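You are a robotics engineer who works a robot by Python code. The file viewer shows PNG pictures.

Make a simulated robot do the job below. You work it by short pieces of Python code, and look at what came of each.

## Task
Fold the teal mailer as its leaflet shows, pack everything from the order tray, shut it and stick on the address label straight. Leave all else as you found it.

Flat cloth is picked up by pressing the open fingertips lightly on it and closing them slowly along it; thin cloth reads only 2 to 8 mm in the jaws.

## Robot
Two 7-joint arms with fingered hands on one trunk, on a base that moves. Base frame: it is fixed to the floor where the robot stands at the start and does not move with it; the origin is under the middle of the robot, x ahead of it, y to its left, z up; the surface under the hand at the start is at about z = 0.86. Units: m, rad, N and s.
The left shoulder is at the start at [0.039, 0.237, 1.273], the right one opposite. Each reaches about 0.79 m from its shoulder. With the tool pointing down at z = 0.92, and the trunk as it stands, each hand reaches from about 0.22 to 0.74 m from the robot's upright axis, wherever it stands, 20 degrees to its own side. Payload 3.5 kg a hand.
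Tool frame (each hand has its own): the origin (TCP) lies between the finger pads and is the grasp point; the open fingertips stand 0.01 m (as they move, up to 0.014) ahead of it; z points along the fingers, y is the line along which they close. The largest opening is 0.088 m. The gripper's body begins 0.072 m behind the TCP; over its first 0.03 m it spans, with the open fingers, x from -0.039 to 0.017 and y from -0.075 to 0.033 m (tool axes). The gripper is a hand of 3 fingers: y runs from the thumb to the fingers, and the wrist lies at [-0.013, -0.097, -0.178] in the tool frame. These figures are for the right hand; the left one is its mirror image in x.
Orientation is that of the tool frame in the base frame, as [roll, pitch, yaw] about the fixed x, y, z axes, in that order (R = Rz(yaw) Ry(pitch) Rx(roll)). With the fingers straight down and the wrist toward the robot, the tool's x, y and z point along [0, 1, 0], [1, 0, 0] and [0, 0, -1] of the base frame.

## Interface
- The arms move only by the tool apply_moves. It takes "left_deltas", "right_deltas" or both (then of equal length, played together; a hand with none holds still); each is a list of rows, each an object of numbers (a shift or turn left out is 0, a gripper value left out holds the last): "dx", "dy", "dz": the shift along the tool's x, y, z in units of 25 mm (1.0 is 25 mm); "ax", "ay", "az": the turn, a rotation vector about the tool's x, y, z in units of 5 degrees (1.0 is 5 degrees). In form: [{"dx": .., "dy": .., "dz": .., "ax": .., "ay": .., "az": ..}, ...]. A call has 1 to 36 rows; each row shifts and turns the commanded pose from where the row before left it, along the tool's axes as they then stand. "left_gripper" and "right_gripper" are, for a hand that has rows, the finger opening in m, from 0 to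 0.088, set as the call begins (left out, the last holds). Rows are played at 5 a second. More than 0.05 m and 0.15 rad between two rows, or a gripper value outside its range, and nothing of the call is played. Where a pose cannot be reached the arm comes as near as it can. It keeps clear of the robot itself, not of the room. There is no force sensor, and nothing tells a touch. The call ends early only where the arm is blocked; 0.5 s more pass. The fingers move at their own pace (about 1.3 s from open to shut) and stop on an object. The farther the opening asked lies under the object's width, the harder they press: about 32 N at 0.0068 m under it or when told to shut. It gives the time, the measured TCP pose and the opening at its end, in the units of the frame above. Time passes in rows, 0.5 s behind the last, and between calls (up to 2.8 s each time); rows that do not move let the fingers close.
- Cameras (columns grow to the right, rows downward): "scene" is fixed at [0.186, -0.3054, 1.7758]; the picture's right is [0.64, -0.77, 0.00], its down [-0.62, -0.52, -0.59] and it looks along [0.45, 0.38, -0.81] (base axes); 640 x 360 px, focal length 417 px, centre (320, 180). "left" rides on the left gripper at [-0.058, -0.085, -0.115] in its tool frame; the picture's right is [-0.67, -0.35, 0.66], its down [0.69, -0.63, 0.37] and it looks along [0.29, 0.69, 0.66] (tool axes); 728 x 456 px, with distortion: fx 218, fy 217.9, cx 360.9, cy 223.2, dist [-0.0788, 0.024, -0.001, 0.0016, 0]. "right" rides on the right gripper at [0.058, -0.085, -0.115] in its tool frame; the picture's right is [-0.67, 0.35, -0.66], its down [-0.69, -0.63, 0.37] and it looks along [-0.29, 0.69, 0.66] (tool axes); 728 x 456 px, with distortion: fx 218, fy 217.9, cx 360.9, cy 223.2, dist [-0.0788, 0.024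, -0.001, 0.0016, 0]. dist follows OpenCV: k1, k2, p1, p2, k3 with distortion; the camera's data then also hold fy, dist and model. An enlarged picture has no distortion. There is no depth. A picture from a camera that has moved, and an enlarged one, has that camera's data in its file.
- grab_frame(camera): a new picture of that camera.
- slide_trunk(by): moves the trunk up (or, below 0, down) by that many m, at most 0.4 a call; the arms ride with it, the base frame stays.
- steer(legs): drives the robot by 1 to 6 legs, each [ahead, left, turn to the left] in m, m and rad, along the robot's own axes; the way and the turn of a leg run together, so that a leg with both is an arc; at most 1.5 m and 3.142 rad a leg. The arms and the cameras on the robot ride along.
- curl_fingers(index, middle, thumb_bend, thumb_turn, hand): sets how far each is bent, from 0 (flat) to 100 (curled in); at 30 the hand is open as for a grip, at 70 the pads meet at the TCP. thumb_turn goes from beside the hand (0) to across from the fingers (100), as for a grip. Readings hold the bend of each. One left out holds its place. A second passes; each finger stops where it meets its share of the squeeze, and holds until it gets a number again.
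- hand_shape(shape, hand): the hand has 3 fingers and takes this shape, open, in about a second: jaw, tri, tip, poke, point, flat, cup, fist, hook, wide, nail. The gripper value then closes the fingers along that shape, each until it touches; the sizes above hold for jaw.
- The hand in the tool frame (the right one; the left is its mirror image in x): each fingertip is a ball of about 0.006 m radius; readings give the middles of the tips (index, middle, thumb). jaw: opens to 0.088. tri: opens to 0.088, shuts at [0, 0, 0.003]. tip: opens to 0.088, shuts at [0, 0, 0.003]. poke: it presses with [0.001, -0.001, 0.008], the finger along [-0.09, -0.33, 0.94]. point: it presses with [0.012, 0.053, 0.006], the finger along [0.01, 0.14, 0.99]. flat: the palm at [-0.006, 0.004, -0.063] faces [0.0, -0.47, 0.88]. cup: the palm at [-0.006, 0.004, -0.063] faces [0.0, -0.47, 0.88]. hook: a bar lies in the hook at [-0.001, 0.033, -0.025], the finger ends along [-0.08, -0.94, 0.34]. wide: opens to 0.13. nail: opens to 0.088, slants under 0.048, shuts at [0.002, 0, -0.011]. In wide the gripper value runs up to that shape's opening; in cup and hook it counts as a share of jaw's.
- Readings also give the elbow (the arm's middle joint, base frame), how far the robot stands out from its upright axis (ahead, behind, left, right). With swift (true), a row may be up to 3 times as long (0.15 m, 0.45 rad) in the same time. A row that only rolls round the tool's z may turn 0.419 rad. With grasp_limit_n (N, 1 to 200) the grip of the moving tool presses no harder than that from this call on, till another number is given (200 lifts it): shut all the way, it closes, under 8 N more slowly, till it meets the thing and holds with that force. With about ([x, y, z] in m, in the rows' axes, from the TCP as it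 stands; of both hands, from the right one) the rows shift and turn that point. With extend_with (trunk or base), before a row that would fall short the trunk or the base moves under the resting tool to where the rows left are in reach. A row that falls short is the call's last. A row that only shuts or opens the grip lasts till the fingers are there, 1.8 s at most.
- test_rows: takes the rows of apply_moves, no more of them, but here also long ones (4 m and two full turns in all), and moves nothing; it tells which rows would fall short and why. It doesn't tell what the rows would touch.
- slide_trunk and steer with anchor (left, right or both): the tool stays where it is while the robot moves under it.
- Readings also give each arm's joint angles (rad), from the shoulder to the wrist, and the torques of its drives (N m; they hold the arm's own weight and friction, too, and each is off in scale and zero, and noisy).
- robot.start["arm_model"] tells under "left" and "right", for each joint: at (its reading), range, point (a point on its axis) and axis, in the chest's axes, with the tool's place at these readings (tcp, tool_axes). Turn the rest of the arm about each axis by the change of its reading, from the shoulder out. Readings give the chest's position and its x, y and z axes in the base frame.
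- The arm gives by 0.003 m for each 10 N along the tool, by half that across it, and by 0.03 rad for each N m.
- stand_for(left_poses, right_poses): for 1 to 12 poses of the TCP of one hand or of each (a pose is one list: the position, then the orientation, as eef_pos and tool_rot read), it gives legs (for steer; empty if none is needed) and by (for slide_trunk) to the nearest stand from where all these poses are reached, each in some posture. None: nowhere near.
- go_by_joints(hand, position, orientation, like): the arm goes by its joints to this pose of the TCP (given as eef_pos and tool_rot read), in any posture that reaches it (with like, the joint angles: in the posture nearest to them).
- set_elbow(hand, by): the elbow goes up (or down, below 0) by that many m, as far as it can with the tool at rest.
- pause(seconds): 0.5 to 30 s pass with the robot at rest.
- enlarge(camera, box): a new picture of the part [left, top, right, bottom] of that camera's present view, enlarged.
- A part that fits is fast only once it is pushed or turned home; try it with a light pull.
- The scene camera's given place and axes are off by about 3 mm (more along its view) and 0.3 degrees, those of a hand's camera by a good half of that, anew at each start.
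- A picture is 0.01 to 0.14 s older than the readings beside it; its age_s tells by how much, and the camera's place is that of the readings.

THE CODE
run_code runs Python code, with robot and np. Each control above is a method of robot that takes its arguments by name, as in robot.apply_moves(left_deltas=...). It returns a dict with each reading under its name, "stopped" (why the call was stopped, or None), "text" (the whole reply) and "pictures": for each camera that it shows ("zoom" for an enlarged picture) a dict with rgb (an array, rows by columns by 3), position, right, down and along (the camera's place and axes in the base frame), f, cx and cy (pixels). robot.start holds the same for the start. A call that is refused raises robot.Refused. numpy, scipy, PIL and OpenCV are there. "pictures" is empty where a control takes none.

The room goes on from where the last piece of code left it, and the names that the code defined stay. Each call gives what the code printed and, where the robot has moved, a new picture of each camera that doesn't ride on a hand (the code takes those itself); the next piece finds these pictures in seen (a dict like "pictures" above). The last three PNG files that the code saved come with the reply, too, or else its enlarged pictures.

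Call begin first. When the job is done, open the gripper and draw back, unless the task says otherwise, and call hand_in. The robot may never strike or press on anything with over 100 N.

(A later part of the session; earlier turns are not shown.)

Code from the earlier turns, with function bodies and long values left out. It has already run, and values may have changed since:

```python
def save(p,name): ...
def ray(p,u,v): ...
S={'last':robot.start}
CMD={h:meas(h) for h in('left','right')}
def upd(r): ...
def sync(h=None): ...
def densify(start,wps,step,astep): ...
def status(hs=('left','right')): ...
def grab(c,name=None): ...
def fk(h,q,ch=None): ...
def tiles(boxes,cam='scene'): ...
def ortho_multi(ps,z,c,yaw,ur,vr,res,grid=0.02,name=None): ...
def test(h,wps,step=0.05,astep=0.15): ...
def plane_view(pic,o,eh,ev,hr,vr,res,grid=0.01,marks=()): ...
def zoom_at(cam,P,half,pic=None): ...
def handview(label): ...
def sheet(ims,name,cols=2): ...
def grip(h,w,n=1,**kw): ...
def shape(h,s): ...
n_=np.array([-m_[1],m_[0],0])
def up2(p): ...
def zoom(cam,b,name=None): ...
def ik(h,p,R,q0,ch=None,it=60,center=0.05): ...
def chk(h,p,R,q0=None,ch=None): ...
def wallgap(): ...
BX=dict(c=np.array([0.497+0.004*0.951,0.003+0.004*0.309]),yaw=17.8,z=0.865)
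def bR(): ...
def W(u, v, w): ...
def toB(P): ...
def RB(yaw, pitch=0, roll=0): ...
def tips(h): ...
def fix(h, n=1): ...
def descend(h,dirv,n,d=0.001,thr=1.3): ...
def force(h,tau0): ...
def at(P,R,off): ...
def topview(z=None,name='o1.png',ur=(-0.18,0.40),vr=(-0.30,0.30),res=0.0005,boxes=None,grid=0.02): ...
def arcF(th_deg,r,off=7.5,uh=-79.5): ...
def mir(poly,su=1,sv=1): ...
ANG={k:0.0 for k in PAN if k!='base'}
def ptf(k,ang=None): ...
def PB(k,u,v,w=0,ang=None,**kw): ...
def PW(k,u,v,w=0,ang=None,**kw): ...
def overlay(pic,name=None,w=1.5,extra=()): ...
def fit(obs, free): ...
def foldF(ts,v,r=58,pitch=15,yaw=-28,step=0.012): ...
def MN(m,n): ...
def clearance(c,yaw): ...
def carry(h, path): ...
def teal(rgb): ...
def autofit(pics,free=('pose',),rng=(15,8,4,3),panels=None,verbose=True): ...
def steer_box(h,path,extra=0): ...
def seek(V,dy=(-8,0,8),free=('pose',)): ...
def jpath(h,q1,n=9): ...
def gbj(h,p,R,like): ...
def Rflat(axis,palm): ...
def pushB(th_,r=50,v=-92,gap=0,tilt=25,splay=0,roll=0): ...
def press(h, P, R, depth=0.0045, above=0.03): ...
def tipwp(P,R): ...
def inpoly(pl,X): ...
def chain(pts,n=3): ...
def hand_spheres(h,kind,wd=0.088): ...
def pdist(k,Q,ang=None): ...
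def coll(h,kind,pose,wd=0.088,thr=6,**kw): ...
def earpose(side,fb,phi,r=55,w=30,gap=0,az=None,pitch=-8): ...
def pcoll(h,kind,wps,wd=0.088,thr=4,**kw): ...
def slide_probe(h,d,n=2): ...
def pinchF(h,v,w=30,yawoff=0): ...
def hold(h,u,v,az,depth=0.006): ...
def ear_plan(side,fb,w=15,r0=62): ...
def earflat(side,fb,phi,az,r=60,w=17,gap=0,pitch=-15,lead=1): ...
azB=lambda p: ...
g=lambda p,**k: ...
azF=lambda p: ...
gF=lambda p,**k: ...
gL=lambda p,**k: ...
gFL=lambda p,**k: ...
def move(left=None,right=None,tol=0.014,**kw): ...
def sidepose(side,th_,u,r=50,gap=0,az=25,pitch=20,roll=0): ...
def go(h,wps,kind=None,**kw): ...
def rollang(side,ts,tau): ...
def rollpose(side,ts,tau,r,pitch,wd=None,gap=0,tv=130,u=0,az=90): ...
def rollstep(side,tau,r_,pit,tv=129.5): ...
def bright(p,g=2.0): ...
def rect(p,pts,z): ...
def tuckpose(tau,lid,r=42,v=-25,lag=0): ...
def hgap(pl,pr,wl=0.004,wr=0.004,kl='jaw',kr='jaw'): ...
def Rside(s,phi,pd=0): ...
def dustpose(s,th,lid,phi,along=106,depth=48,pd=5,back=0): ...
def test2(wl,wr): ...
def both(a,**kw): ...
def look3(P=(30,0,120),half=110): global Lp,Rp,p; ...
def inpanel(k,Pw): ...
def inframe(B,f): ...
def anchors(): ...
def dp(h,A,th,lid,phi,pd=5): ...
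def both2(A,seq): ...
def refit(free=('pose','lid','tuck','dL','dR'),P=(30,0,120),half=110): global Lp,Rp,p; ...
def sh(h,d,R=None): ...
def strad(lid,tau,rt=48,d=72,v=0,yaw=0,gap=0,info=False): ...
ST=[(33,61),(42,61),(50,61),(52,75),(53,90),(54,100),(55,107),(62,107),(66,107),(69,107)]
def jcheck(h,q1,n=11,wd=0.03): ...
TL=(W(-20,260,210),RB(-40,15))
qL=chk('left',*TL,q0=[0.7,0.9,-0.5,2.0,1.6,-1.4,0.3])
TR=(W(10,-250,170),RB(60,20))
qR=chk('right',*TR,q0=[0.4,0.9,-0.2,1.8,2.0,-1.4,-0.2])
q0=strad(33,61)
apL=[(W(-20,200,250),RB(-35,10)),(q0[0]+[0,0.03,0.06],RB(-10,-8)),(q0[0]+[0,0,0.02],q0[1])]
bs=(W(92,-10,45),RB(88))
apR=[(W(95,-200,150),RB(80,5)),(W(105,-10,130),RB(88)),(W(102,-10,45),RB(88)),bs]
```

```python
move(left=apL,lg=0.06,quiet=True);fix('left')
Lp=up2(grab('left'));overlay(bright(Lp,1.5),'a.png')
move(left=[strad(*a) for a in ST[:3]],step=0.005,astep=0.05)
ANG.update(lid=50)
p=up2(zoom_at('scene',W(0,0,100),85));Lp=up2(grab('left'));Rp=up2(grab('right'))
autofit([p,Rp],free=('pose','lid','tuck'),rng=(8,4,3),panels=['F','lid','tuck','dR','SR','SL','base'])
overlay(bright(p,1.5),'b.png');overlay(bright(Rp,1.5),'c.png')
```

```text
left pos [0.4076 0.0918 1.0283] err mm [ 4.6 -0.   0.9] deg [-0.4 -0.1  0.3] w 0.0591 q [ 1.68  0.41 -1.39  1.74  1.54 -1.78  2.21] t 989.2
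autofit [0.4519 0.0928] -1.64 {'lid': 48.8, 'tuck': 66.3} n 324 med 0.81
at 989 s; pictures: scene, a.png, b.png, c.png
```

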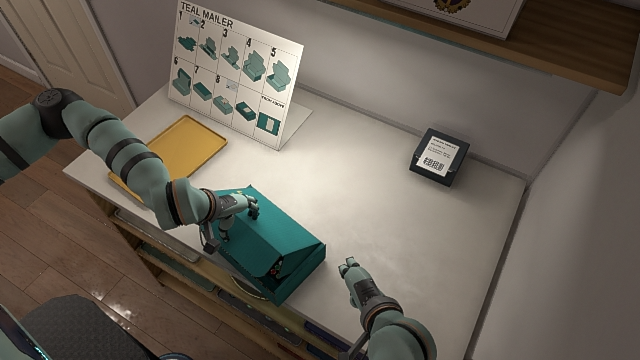

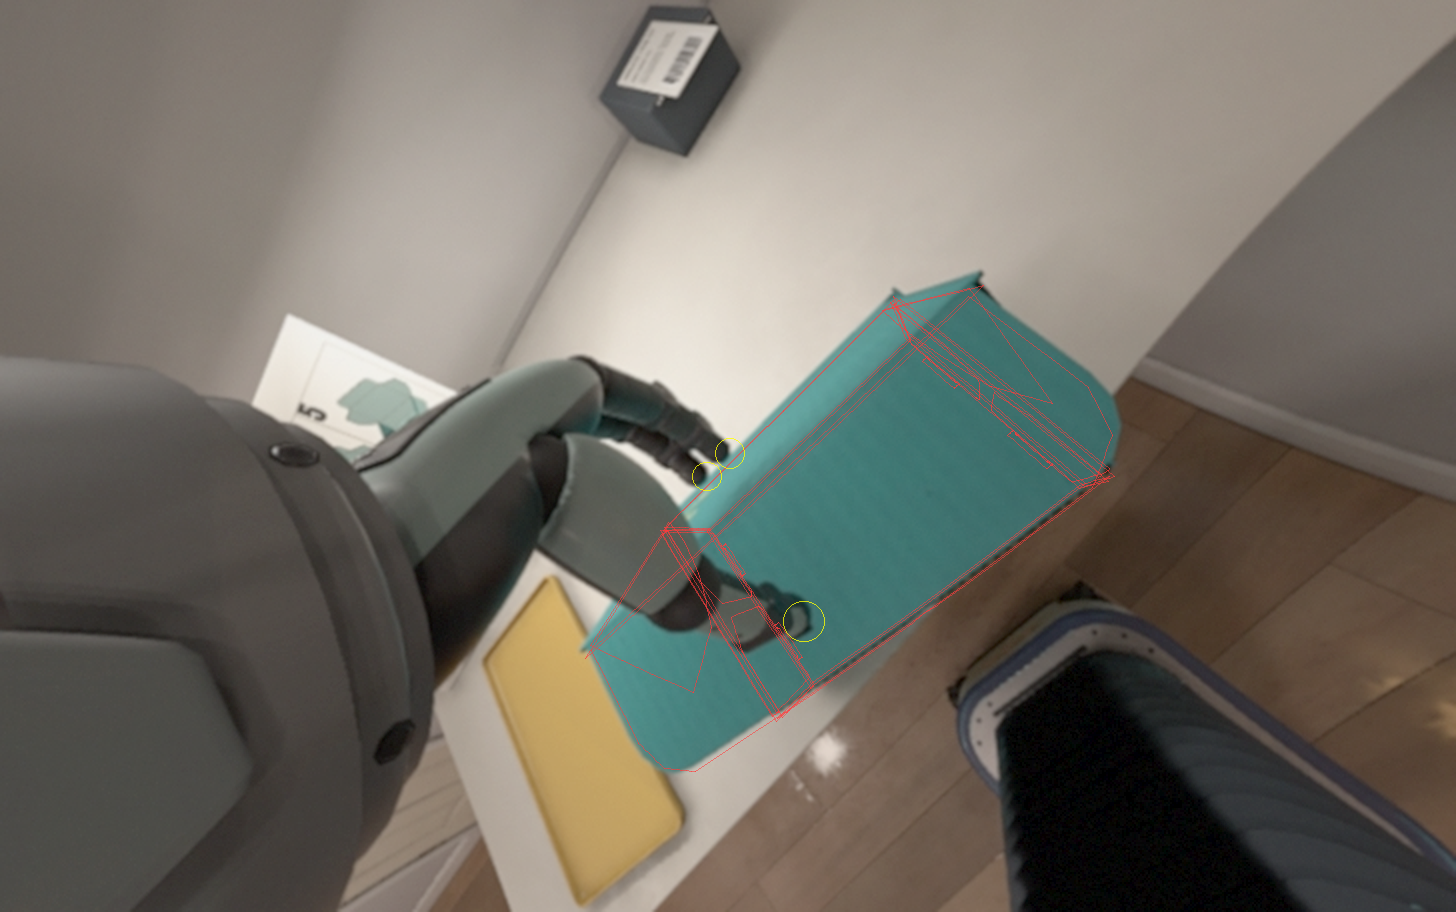

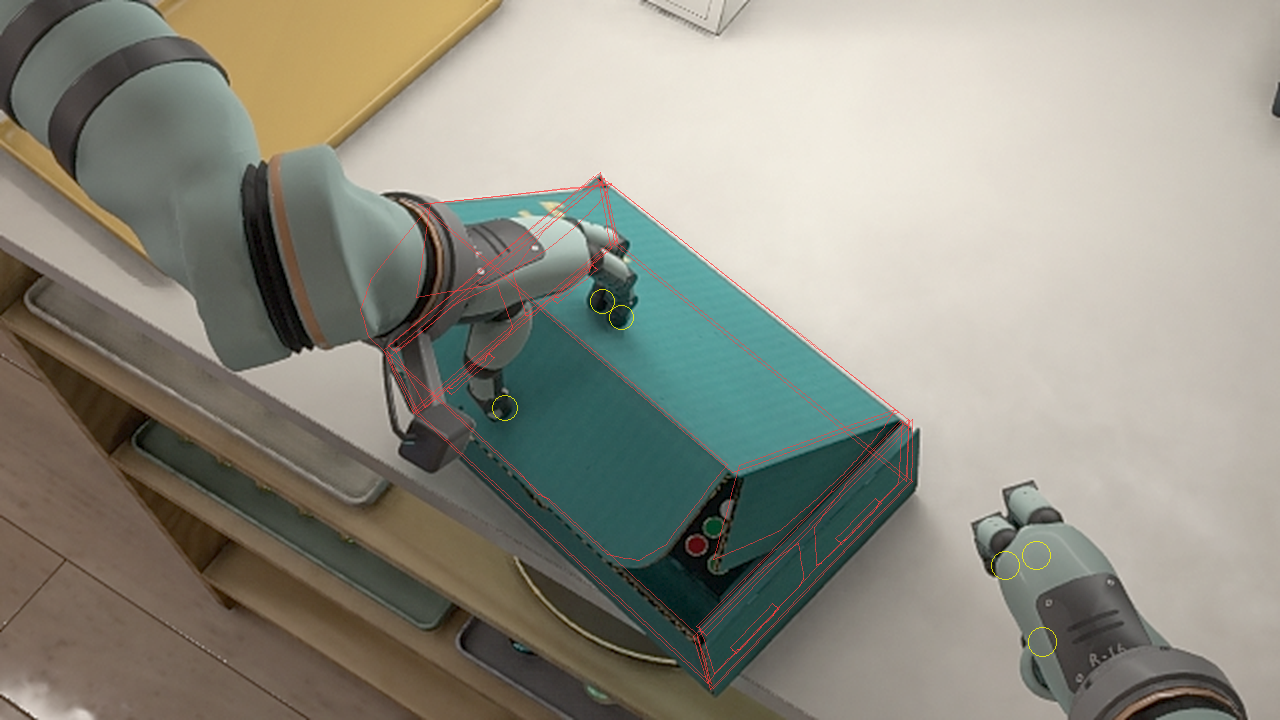

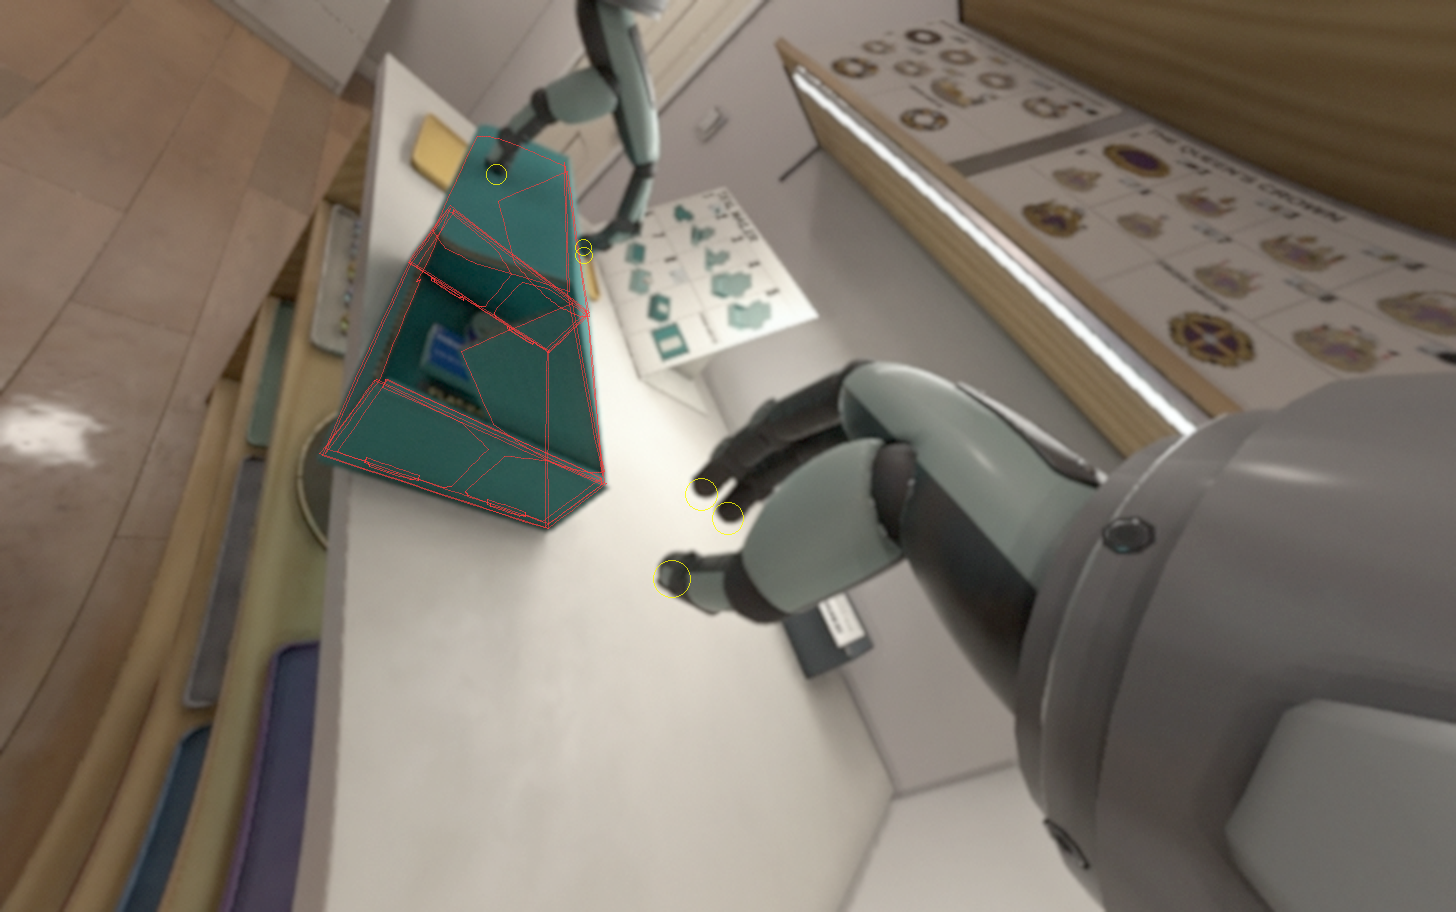

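```python
BX['c']=np.array([0.4515,0.0912])
bs=(W(93,-10,45),RB(88));apR=[(W(105,-200,150),RB(80,5)),(W(108,-10,130),RB(88)),(W(104,-10,45),RB(88))]
pcoll('right','jaw',apR);print([hgap(CMD['left'],q,0.06,0.088)[0] for q in densify(CMD['right'],apR,0.04,0.3)])
go('right',apR,rg=0.088);fix('right')
move(right=[bs],step=0.003)
move(left=[strad(*a) for a in ST[3:5]],step=0.003,astep=0.04)
ANG.update(lid=53,tuck=90)
p=up2(zoom_at('scene',W(0,0,100),85));Lp=up2(grab('left'));Rp=up2(grab('right'))
overlay(bright(p,1.5),'b.png');overlay(bright(Rp,1.5),'c.png');overlay(bright(Lp,1.5),'a.png')
```

```text
[(182, 'index', 'index'), (177, 'index', 'index'), (176, 'index', 'index'), (178, 'index', 'index'), (150, 'index', 'index'), (128, 'index', 'index'), (111, 'index', 'index'), (95, 'middle', 'index'), (83, 'index', 'cam'), (81, 'index', 'cam'), (80, 'index', 'cam'), (79, 'index', 'cam')]
right pos [0.5564 0.0763 0.9046] err mm [ 1.2 -1.9 -2.9] deg [ 0.  -0.1  0.1] w 0.0852 q [ 1.12  0.42 -0.62  0.8   1.9  -1.54 -0.69] t 994.1
right pos [0.5441 0.0801 0.9064] err mm [-0.1  1.6 -1.1] deg [ 0.  -0.2 -0.1] w 0.0852 q [ 1.08  0.45 -0.63  0.92  1.89 -1.54 -0.62] t 995.8
left pos [0.4116 0.093  1.0062] err mm [2.7 0.6 0.3] deg [-0.1  0.1  0.4] w 0.0584 q [ 1.65  0.38 -1.5   1.84  1.26 -1.85  2.42] t 997.9
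at 998 s; pictures: scene, b.png, c.png, a.png
```

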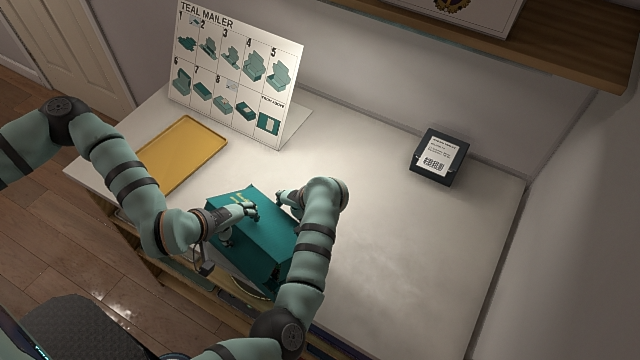

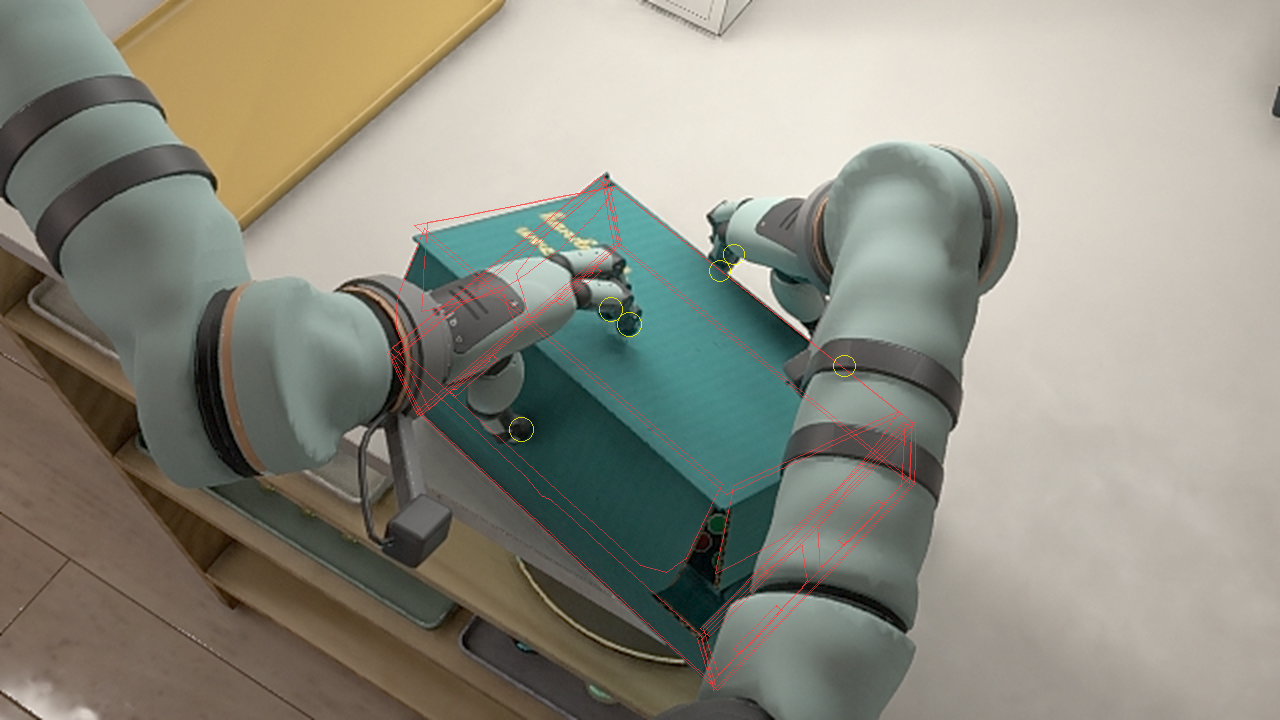

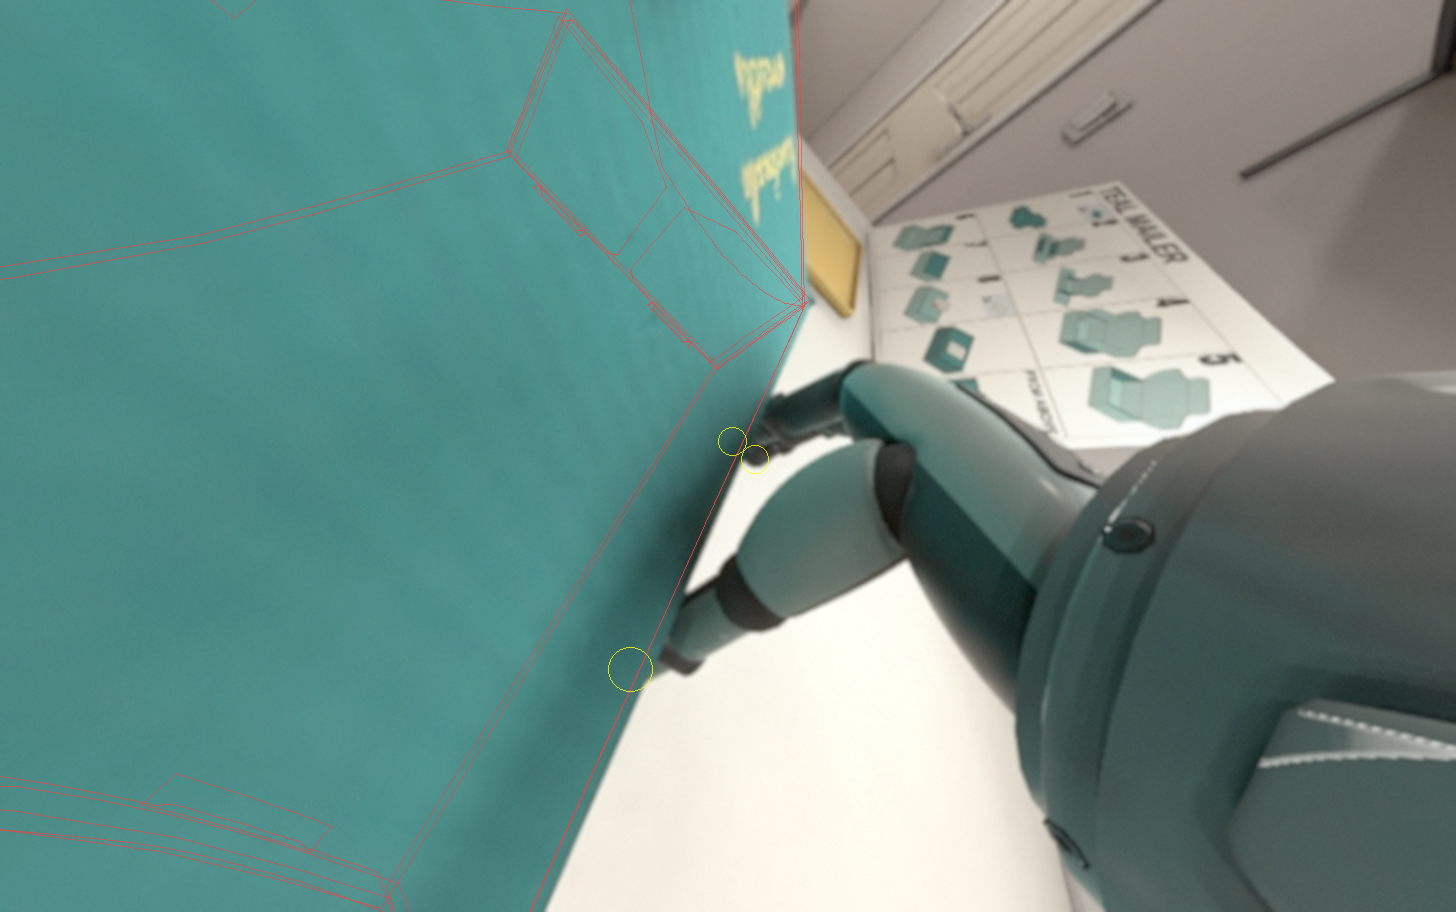

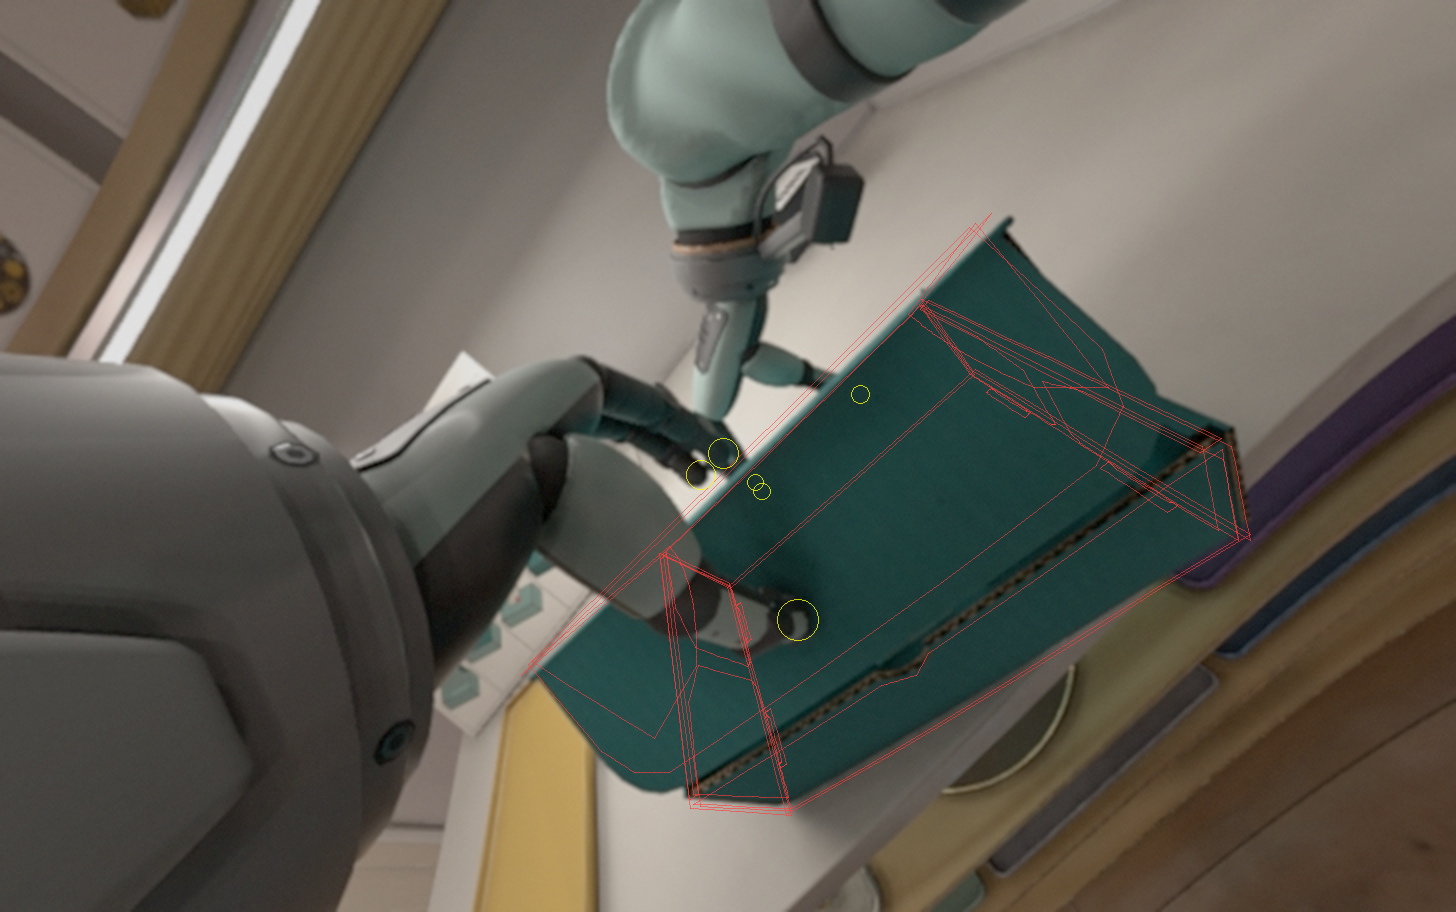

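```python
ANG.update(lid=58,tuck=88);BX['c']=BX['c']+[0.003,0]
autofit([p,Lp],free=('pose','lid','tuck'),rng=(8,4,3),panels=['F','lid','tuck','SR','SL','base'])
print(np.round(inpanel('tuck',tips('left')),1),np.round(inpanel('lid',tips('left')),1),np.round(toB(tips('right')),1))
overlay(bright(p,1.5),'b.png');overlay(bright(Lp,1.5),'a.png')
```

```text
autofit [0.4557 0.0883] -2.47 {'lid': 56.4, 'tuck': 80.7} n 211 med 0.8
[[287.   -1.   35.2]
 [287.   12.4  34.9]
 [347.3   1.9  -6.2]] [[267.8  -1.  -12.6]
 [268.1  12.4 -12.7]
 [318.4   1.9  40.2]] [[ 85.2  43.1  41.8]
 [ 98.8  45.6  41.4]
 [ 87.8 -54.5  43.3]]
at 998 s; pictures: b.png, a.png
```

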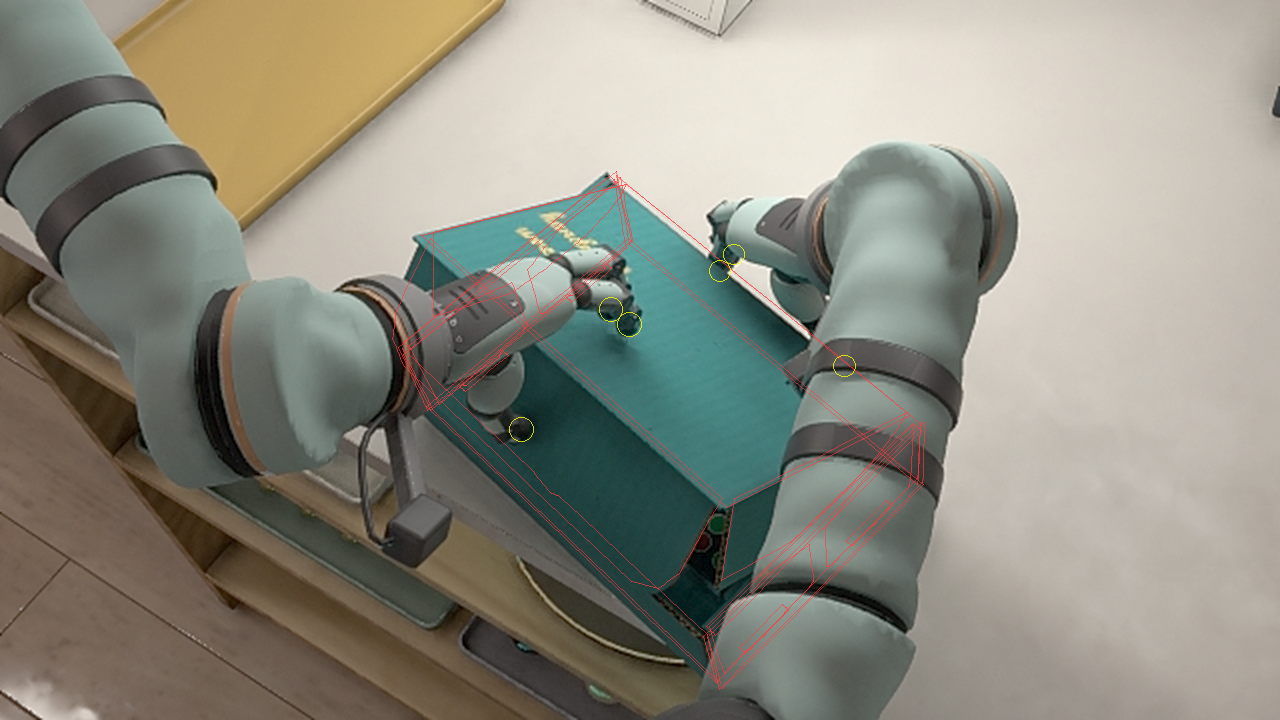

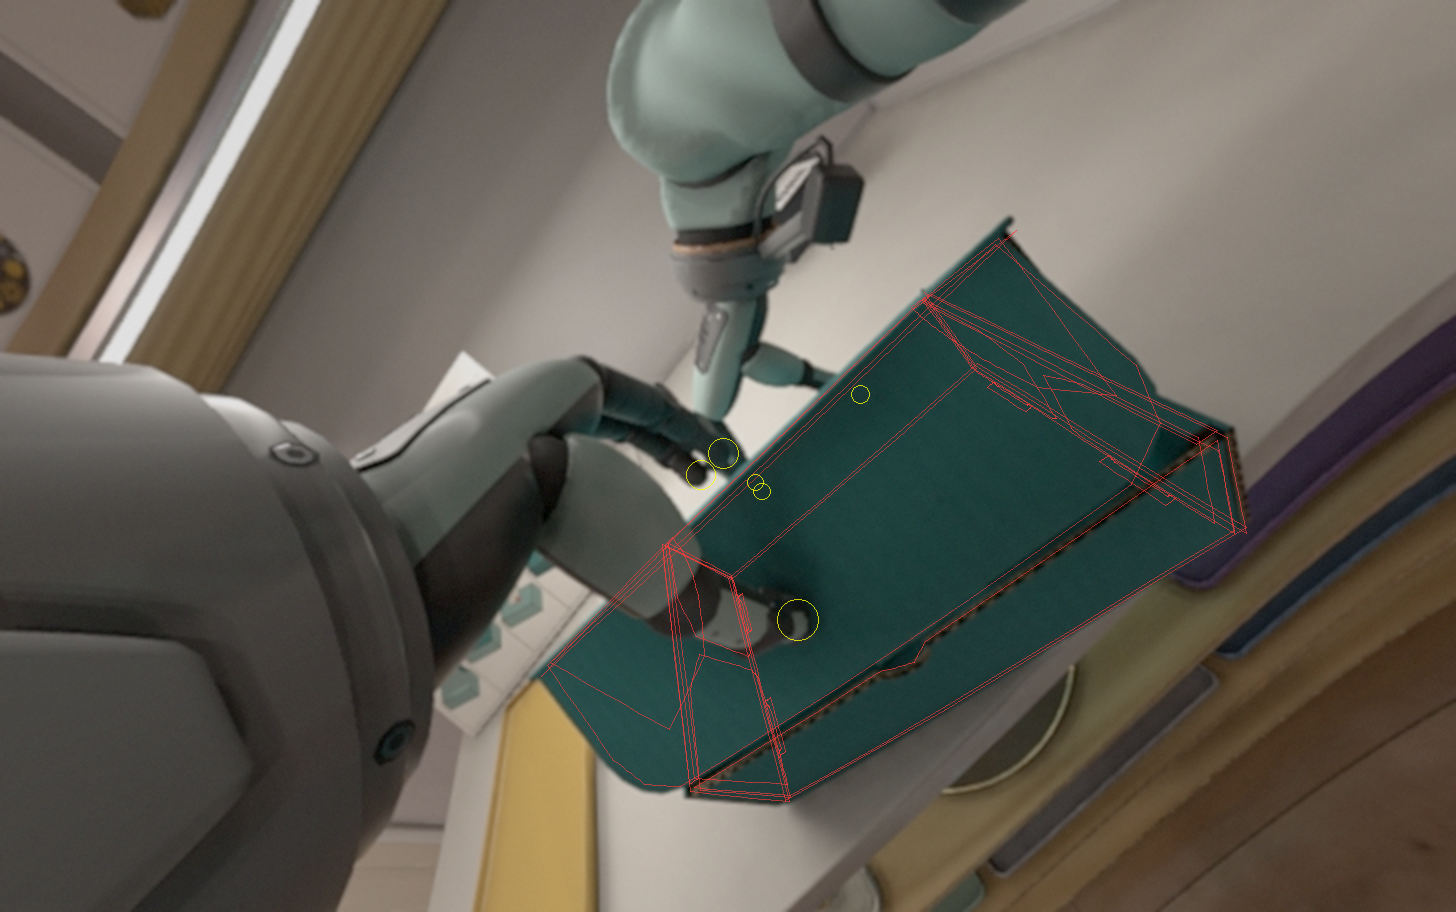

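```python
BX['c']=np.array([0.455,0.089]);BX['yaw']=-2.2
move(left=[strad(53,95),strad(54,102),strad(54,108)],step=0.003,astep=0.04)
ANG.update(lid=56,tuck=103)
p=up2(zoom_at('scene',W(0,0,100),85));Lp=up2(grab('left'))
keep=dict(BX)
autofit([Lp],free=('lid','tuck'),rng=(8,4,3),panels=['lid','tuck'])
overlay(bright(p,1.5),'b.png');overlay(bright(Lp,1.8),'a.png')
zs=bright(up2(zoom_at('scene',W(-60,-100,100),24)),1.8);save(zs,'c.png')
```

```text
left pos [0.4231 0.0915 0.996 ] err mm [-0.2  1.3  1.4] deg [0.3 0.1 0.3] w 0.0597 q [ 1.62  0.36 -1.52  1.79  1.19 -1.8   2.38] t 1000.0
autofit [0.455 0.089] -2.2 {'lid': 56.8, 'tuck': 111.0} n 84 med 0.47
at 1002 s; pictures: scene, b.png, a.png, c.png
```

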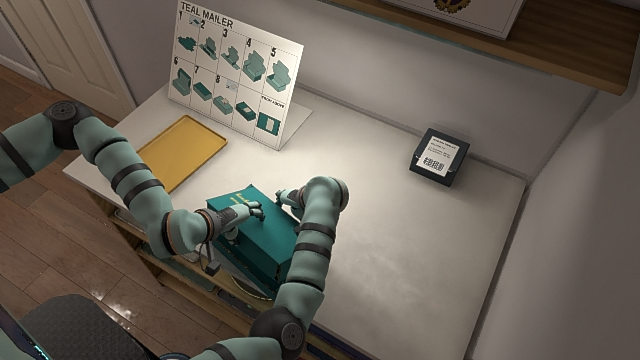

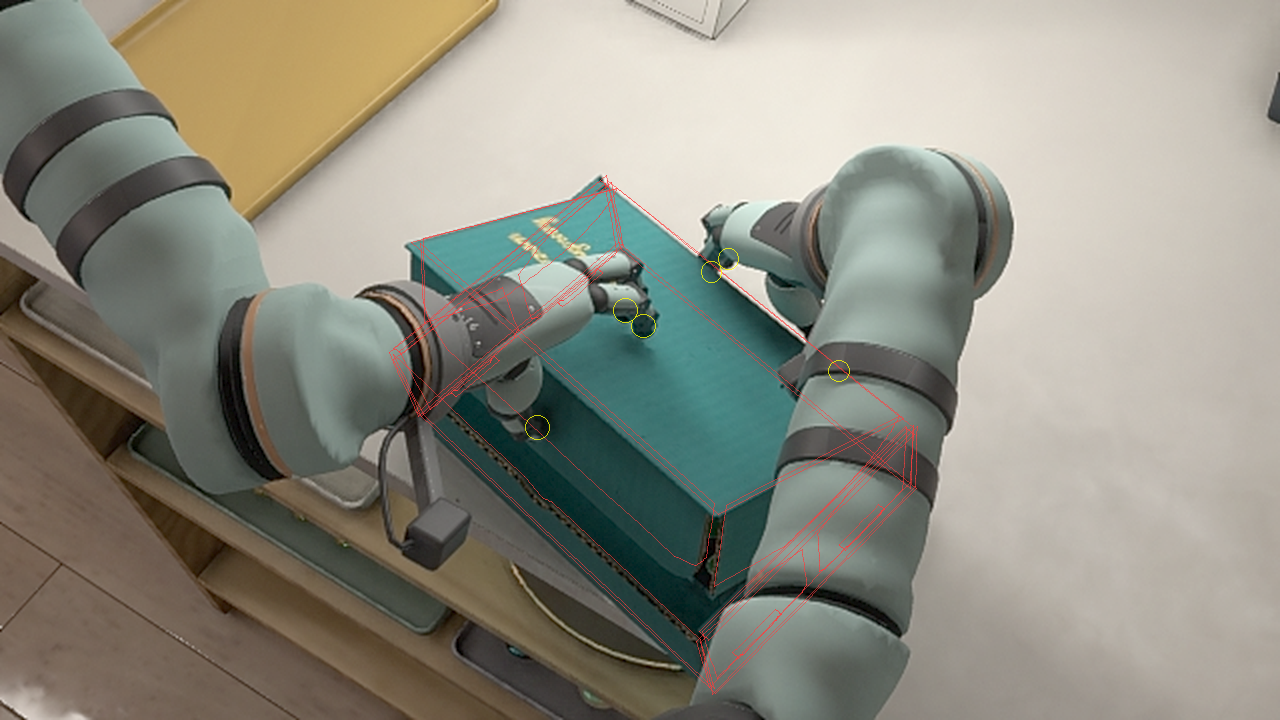

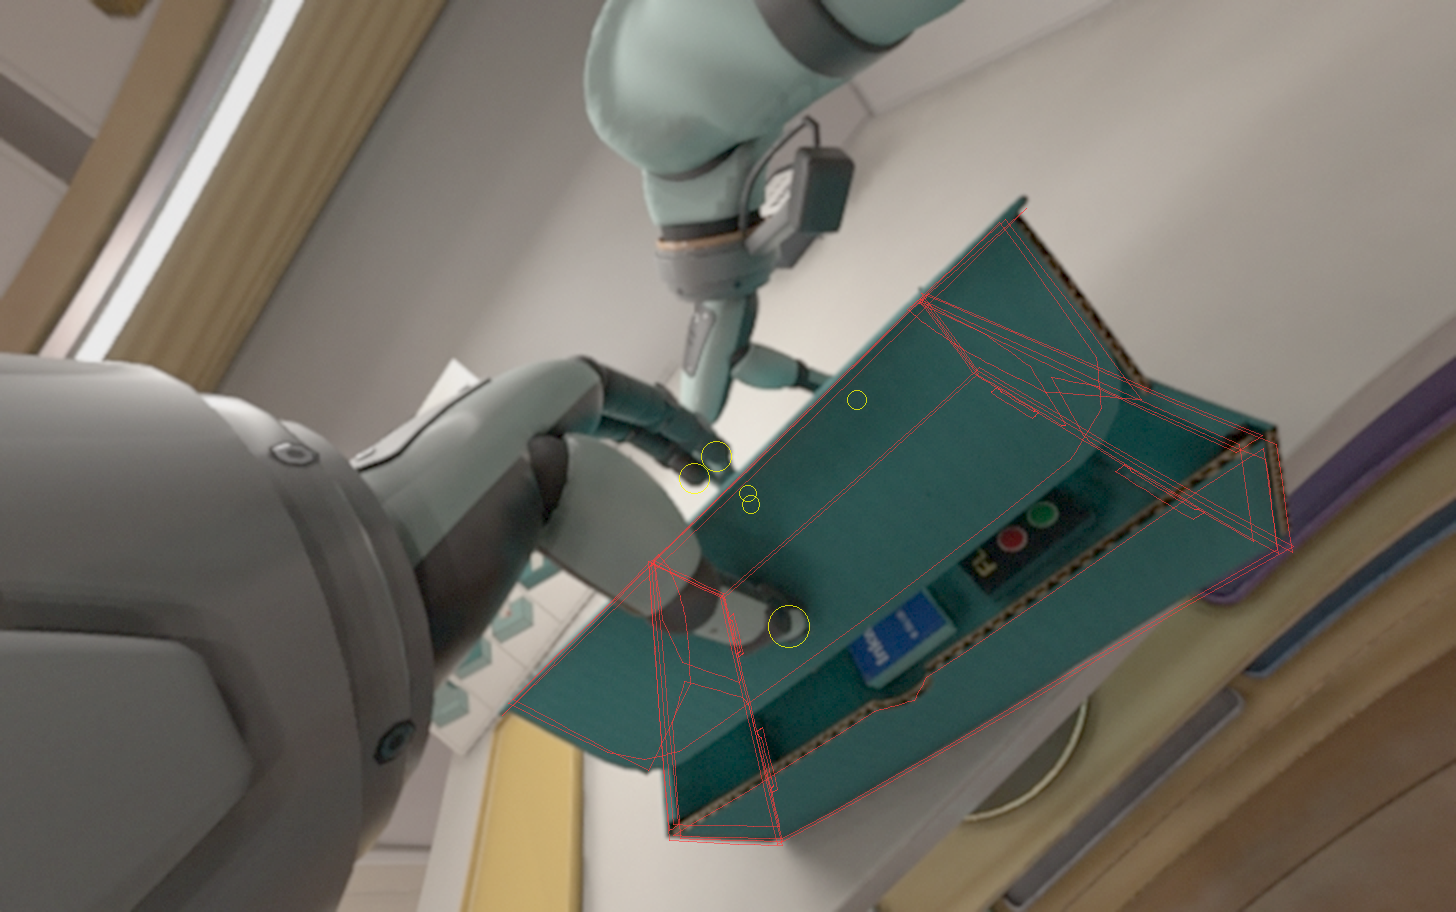

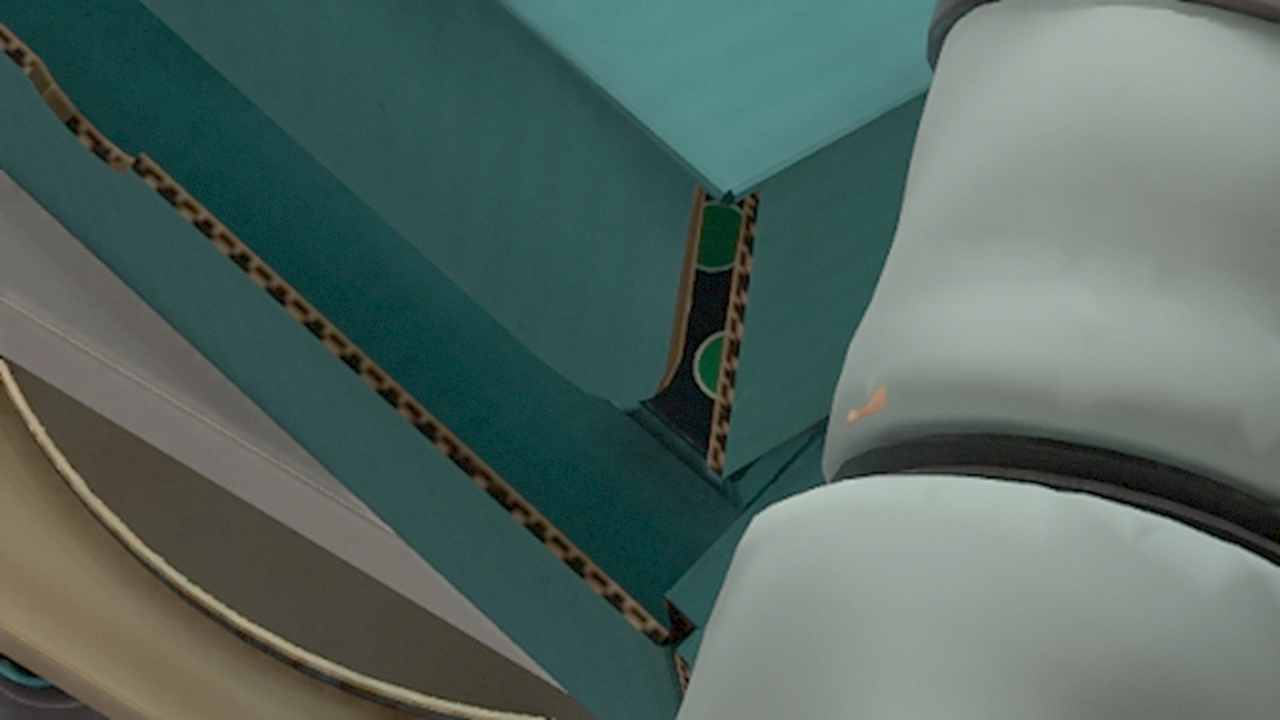

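```python
def uwline(pairs):
    A=[];b=[]
    for pic,q in pairs:
        o=toB(pic['position']);d=toB(pic['position']+ray(pic,*q))-o
        n=np.array([d[2],-d[0]]);n/=np.linalg.norm(n);A.append(n);b.append(n@o[[0,2]])
    return np.round(np.linalg.lstsq(np.array(A),np.array(b),rcond=None)[0],1)
zl=bright(up2(zoom_at('left',W(-72,-30,90),70)),1.9);save(zl,'a.png')
print('tuck edge',uwline([(zs,(300,155)),(zs,(480,306)),(Lp,(1000,533)),(Lp,(900,607))]))
print('front top',uwline([(zs,(300,308)),(zs,(500,485)),(Lp,(1000,620)),(Lp,(1100,547))]))
print('crease',uwline([(zs,(600,92)),(Lp,(900,322))]))
```

```text
tuck edge [-70.4 100.9]
front top [-83.9  89.9]
crease [-52.5 162.2]
at 1004 s; pictures: a.png
```

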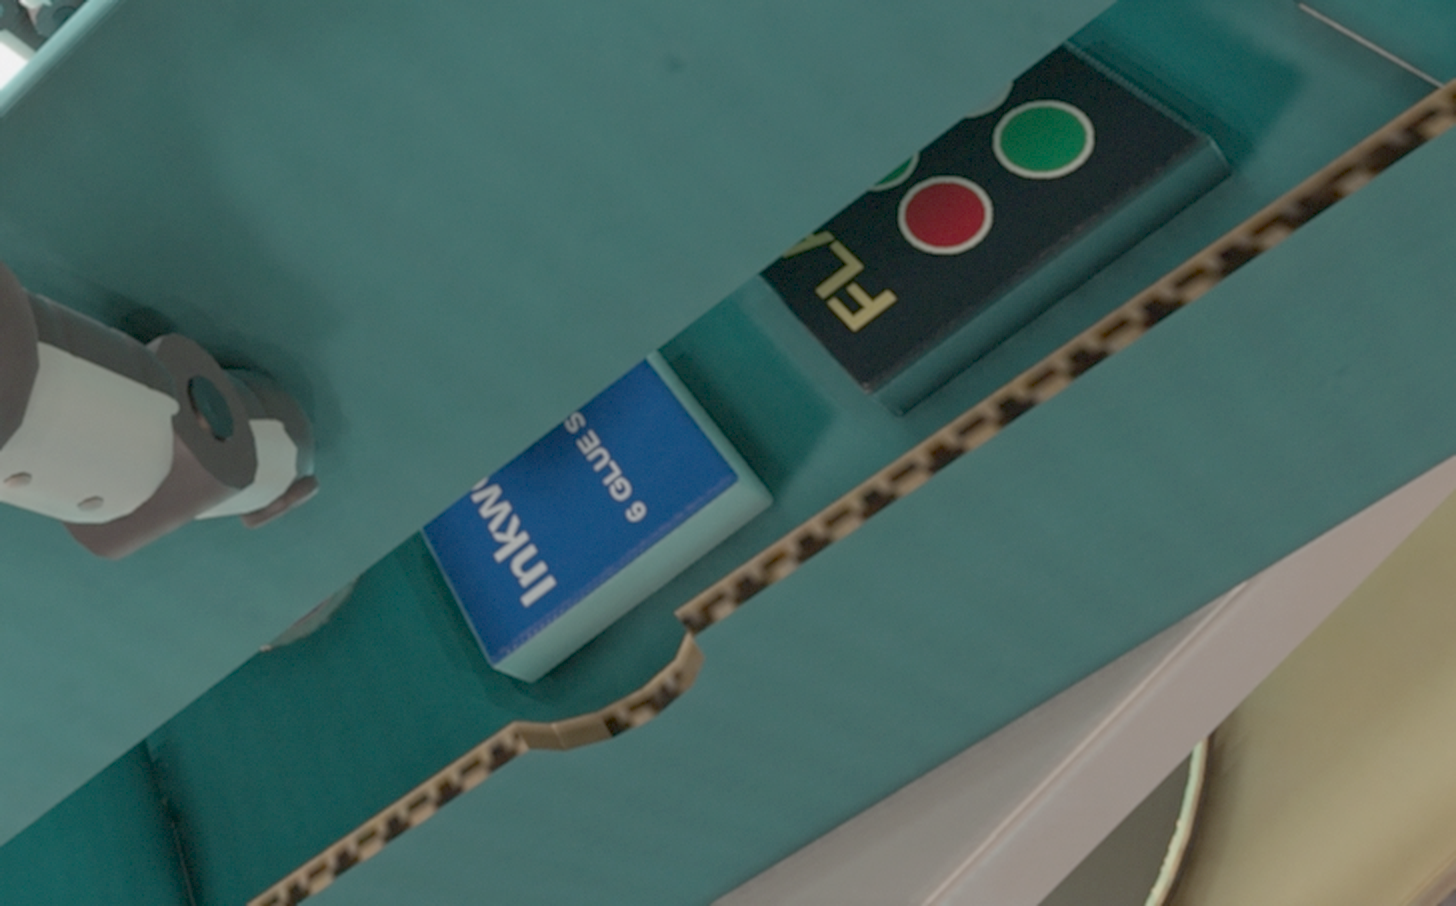

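```python
move(left=[strad(60,107.5),strad(65,107),strad(68,106)],step=0.003,astep=0.04)
zl=bright(up2(zoom_at('left',W(-72,-30,75),90)),1.9);save(zl,'a.png')
zs=bright(up2(zoom_at('scene',W(-60,-60,90),35)),1.8);save(zs,'c.png');print(np.round(toB(tips('left')),1))
```

```text
left pos [0.4122 0.09   0.9666] err mm [ 1.9 -0.7  0.3] deg [-0.2  0.   0.3] w 0.0585 q [ 1.53  0.29 -1.65  1.85  0.94 -2.02  2.65] t 1009.0
[[ -8.3  -5.7 118.8]
 [ -8.1   8.1 118.4]
 [-74.7  -0.5  84.9]]
at 1010 s; pictures: scene, a.png, c.png
```

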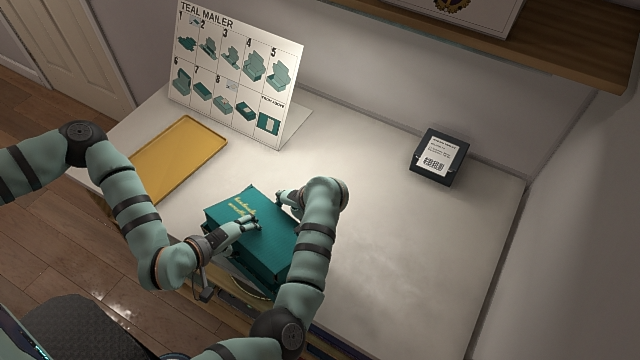

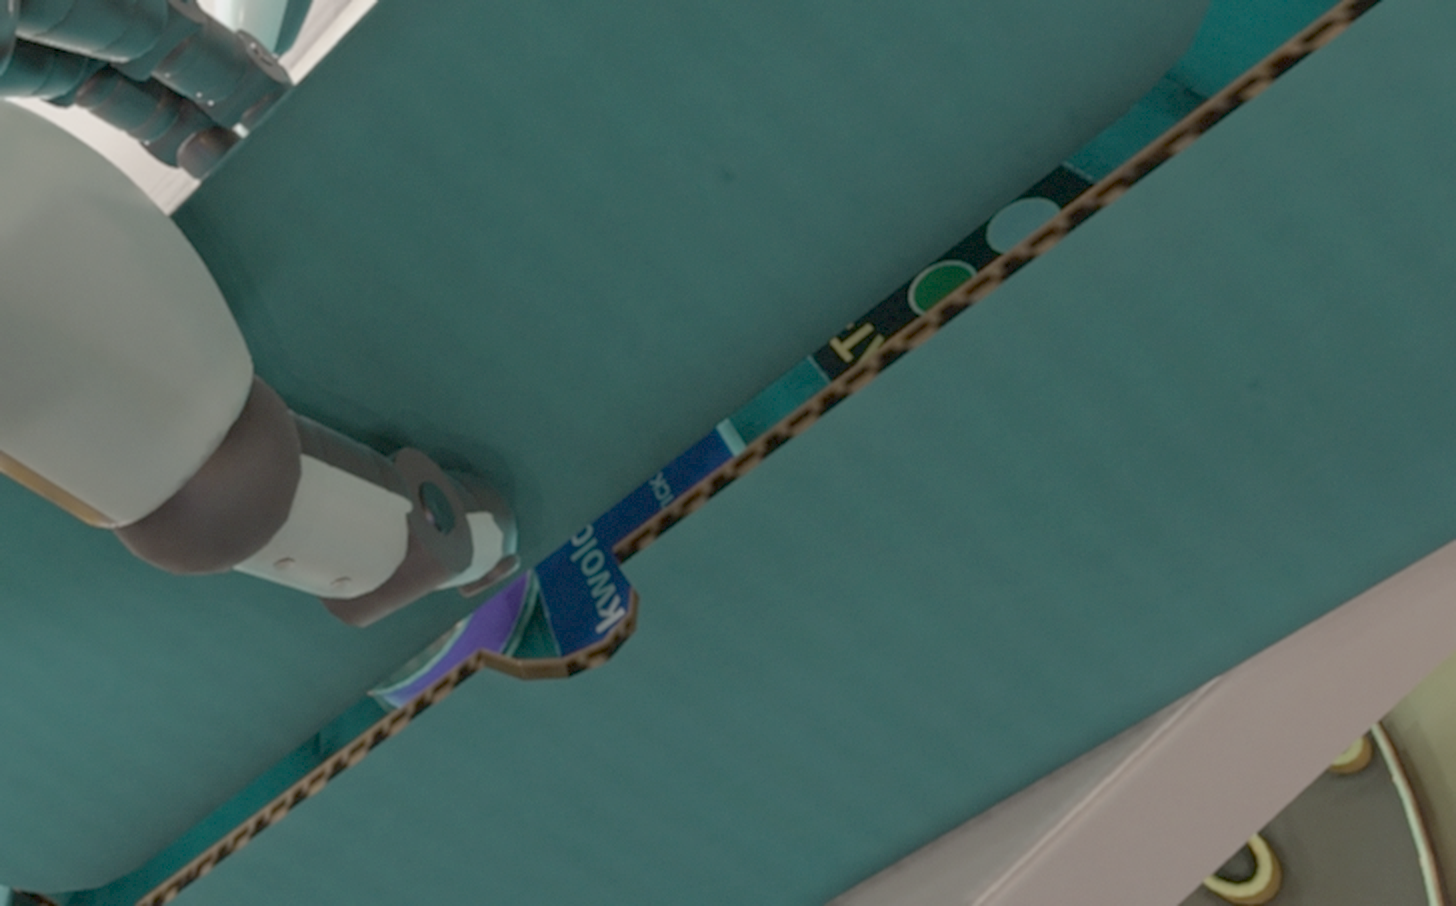

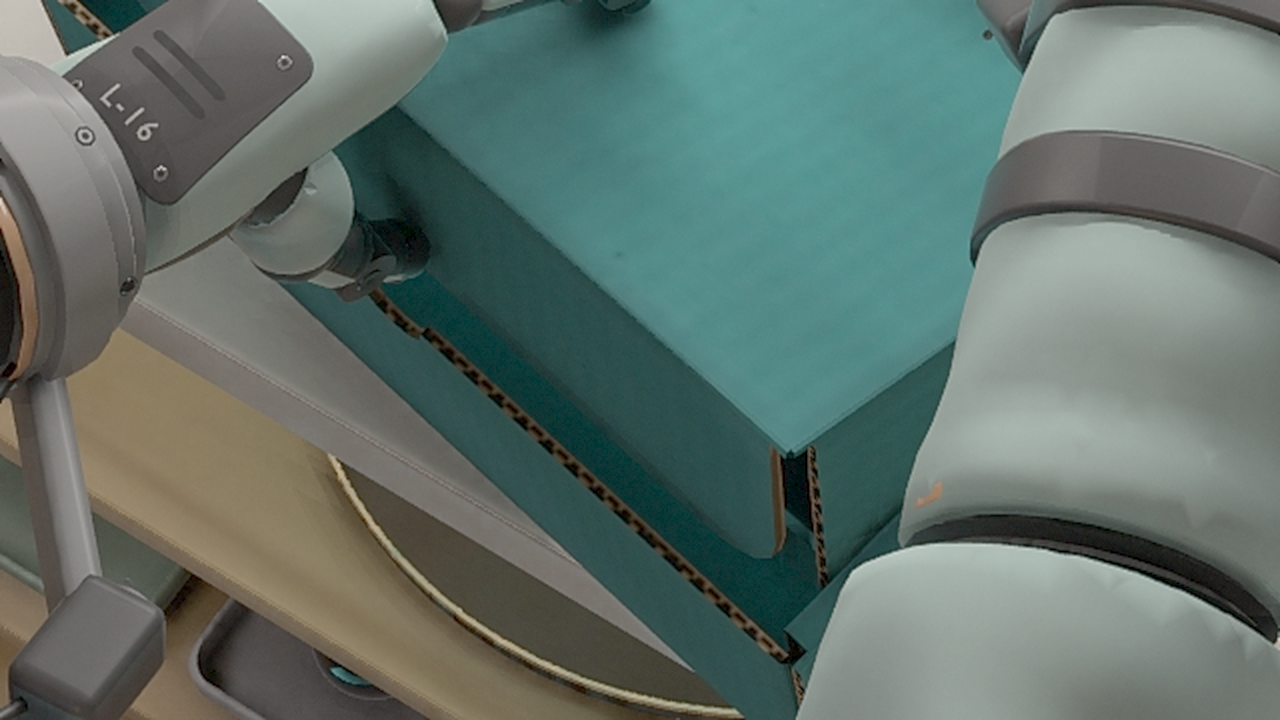

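```python
print('tuck edge',uwline([(zs,(600,430)),(zs,(500,340)),(zl,(900,291)),(zl,(700,440))]))
print('front top',uwline([(zs,(600,492)),(zs,(700,583)),(zl,(1000,270)),(zl,(800,412))]))
move(left=[strad(71,105)],step=0.002,astep=0.03)
zl=bright(up2(zoom_at('left',W(-72,-30,75),90)),1.9);save(zl,'a.png')
zs=bright(up2(zoom_at('scene',W(-60,-60,90),35)),1.8);save(zs,'c.png');print(np.round(toB(tips('left')),1))
```

```text
tuck edge [-74.3  77.8]
front top [-84.1  82. ]
left pos [0.4102 0.0896 0.961 ] err mm [ 2.3 -1.2  1. ] deg [-0.2 -0.   0.1] w 0.0614 q [ 1.47  0.27 -1.65  1.85  0.86 -2.08  2.66] t 1013.5
[[-12.5  -5.5 113.5]
 [-11.3   8.3 113.7]
 [-73.7  -2.1  77.4]]
at 1015 s; pictures: scene, a.png, c.png
```

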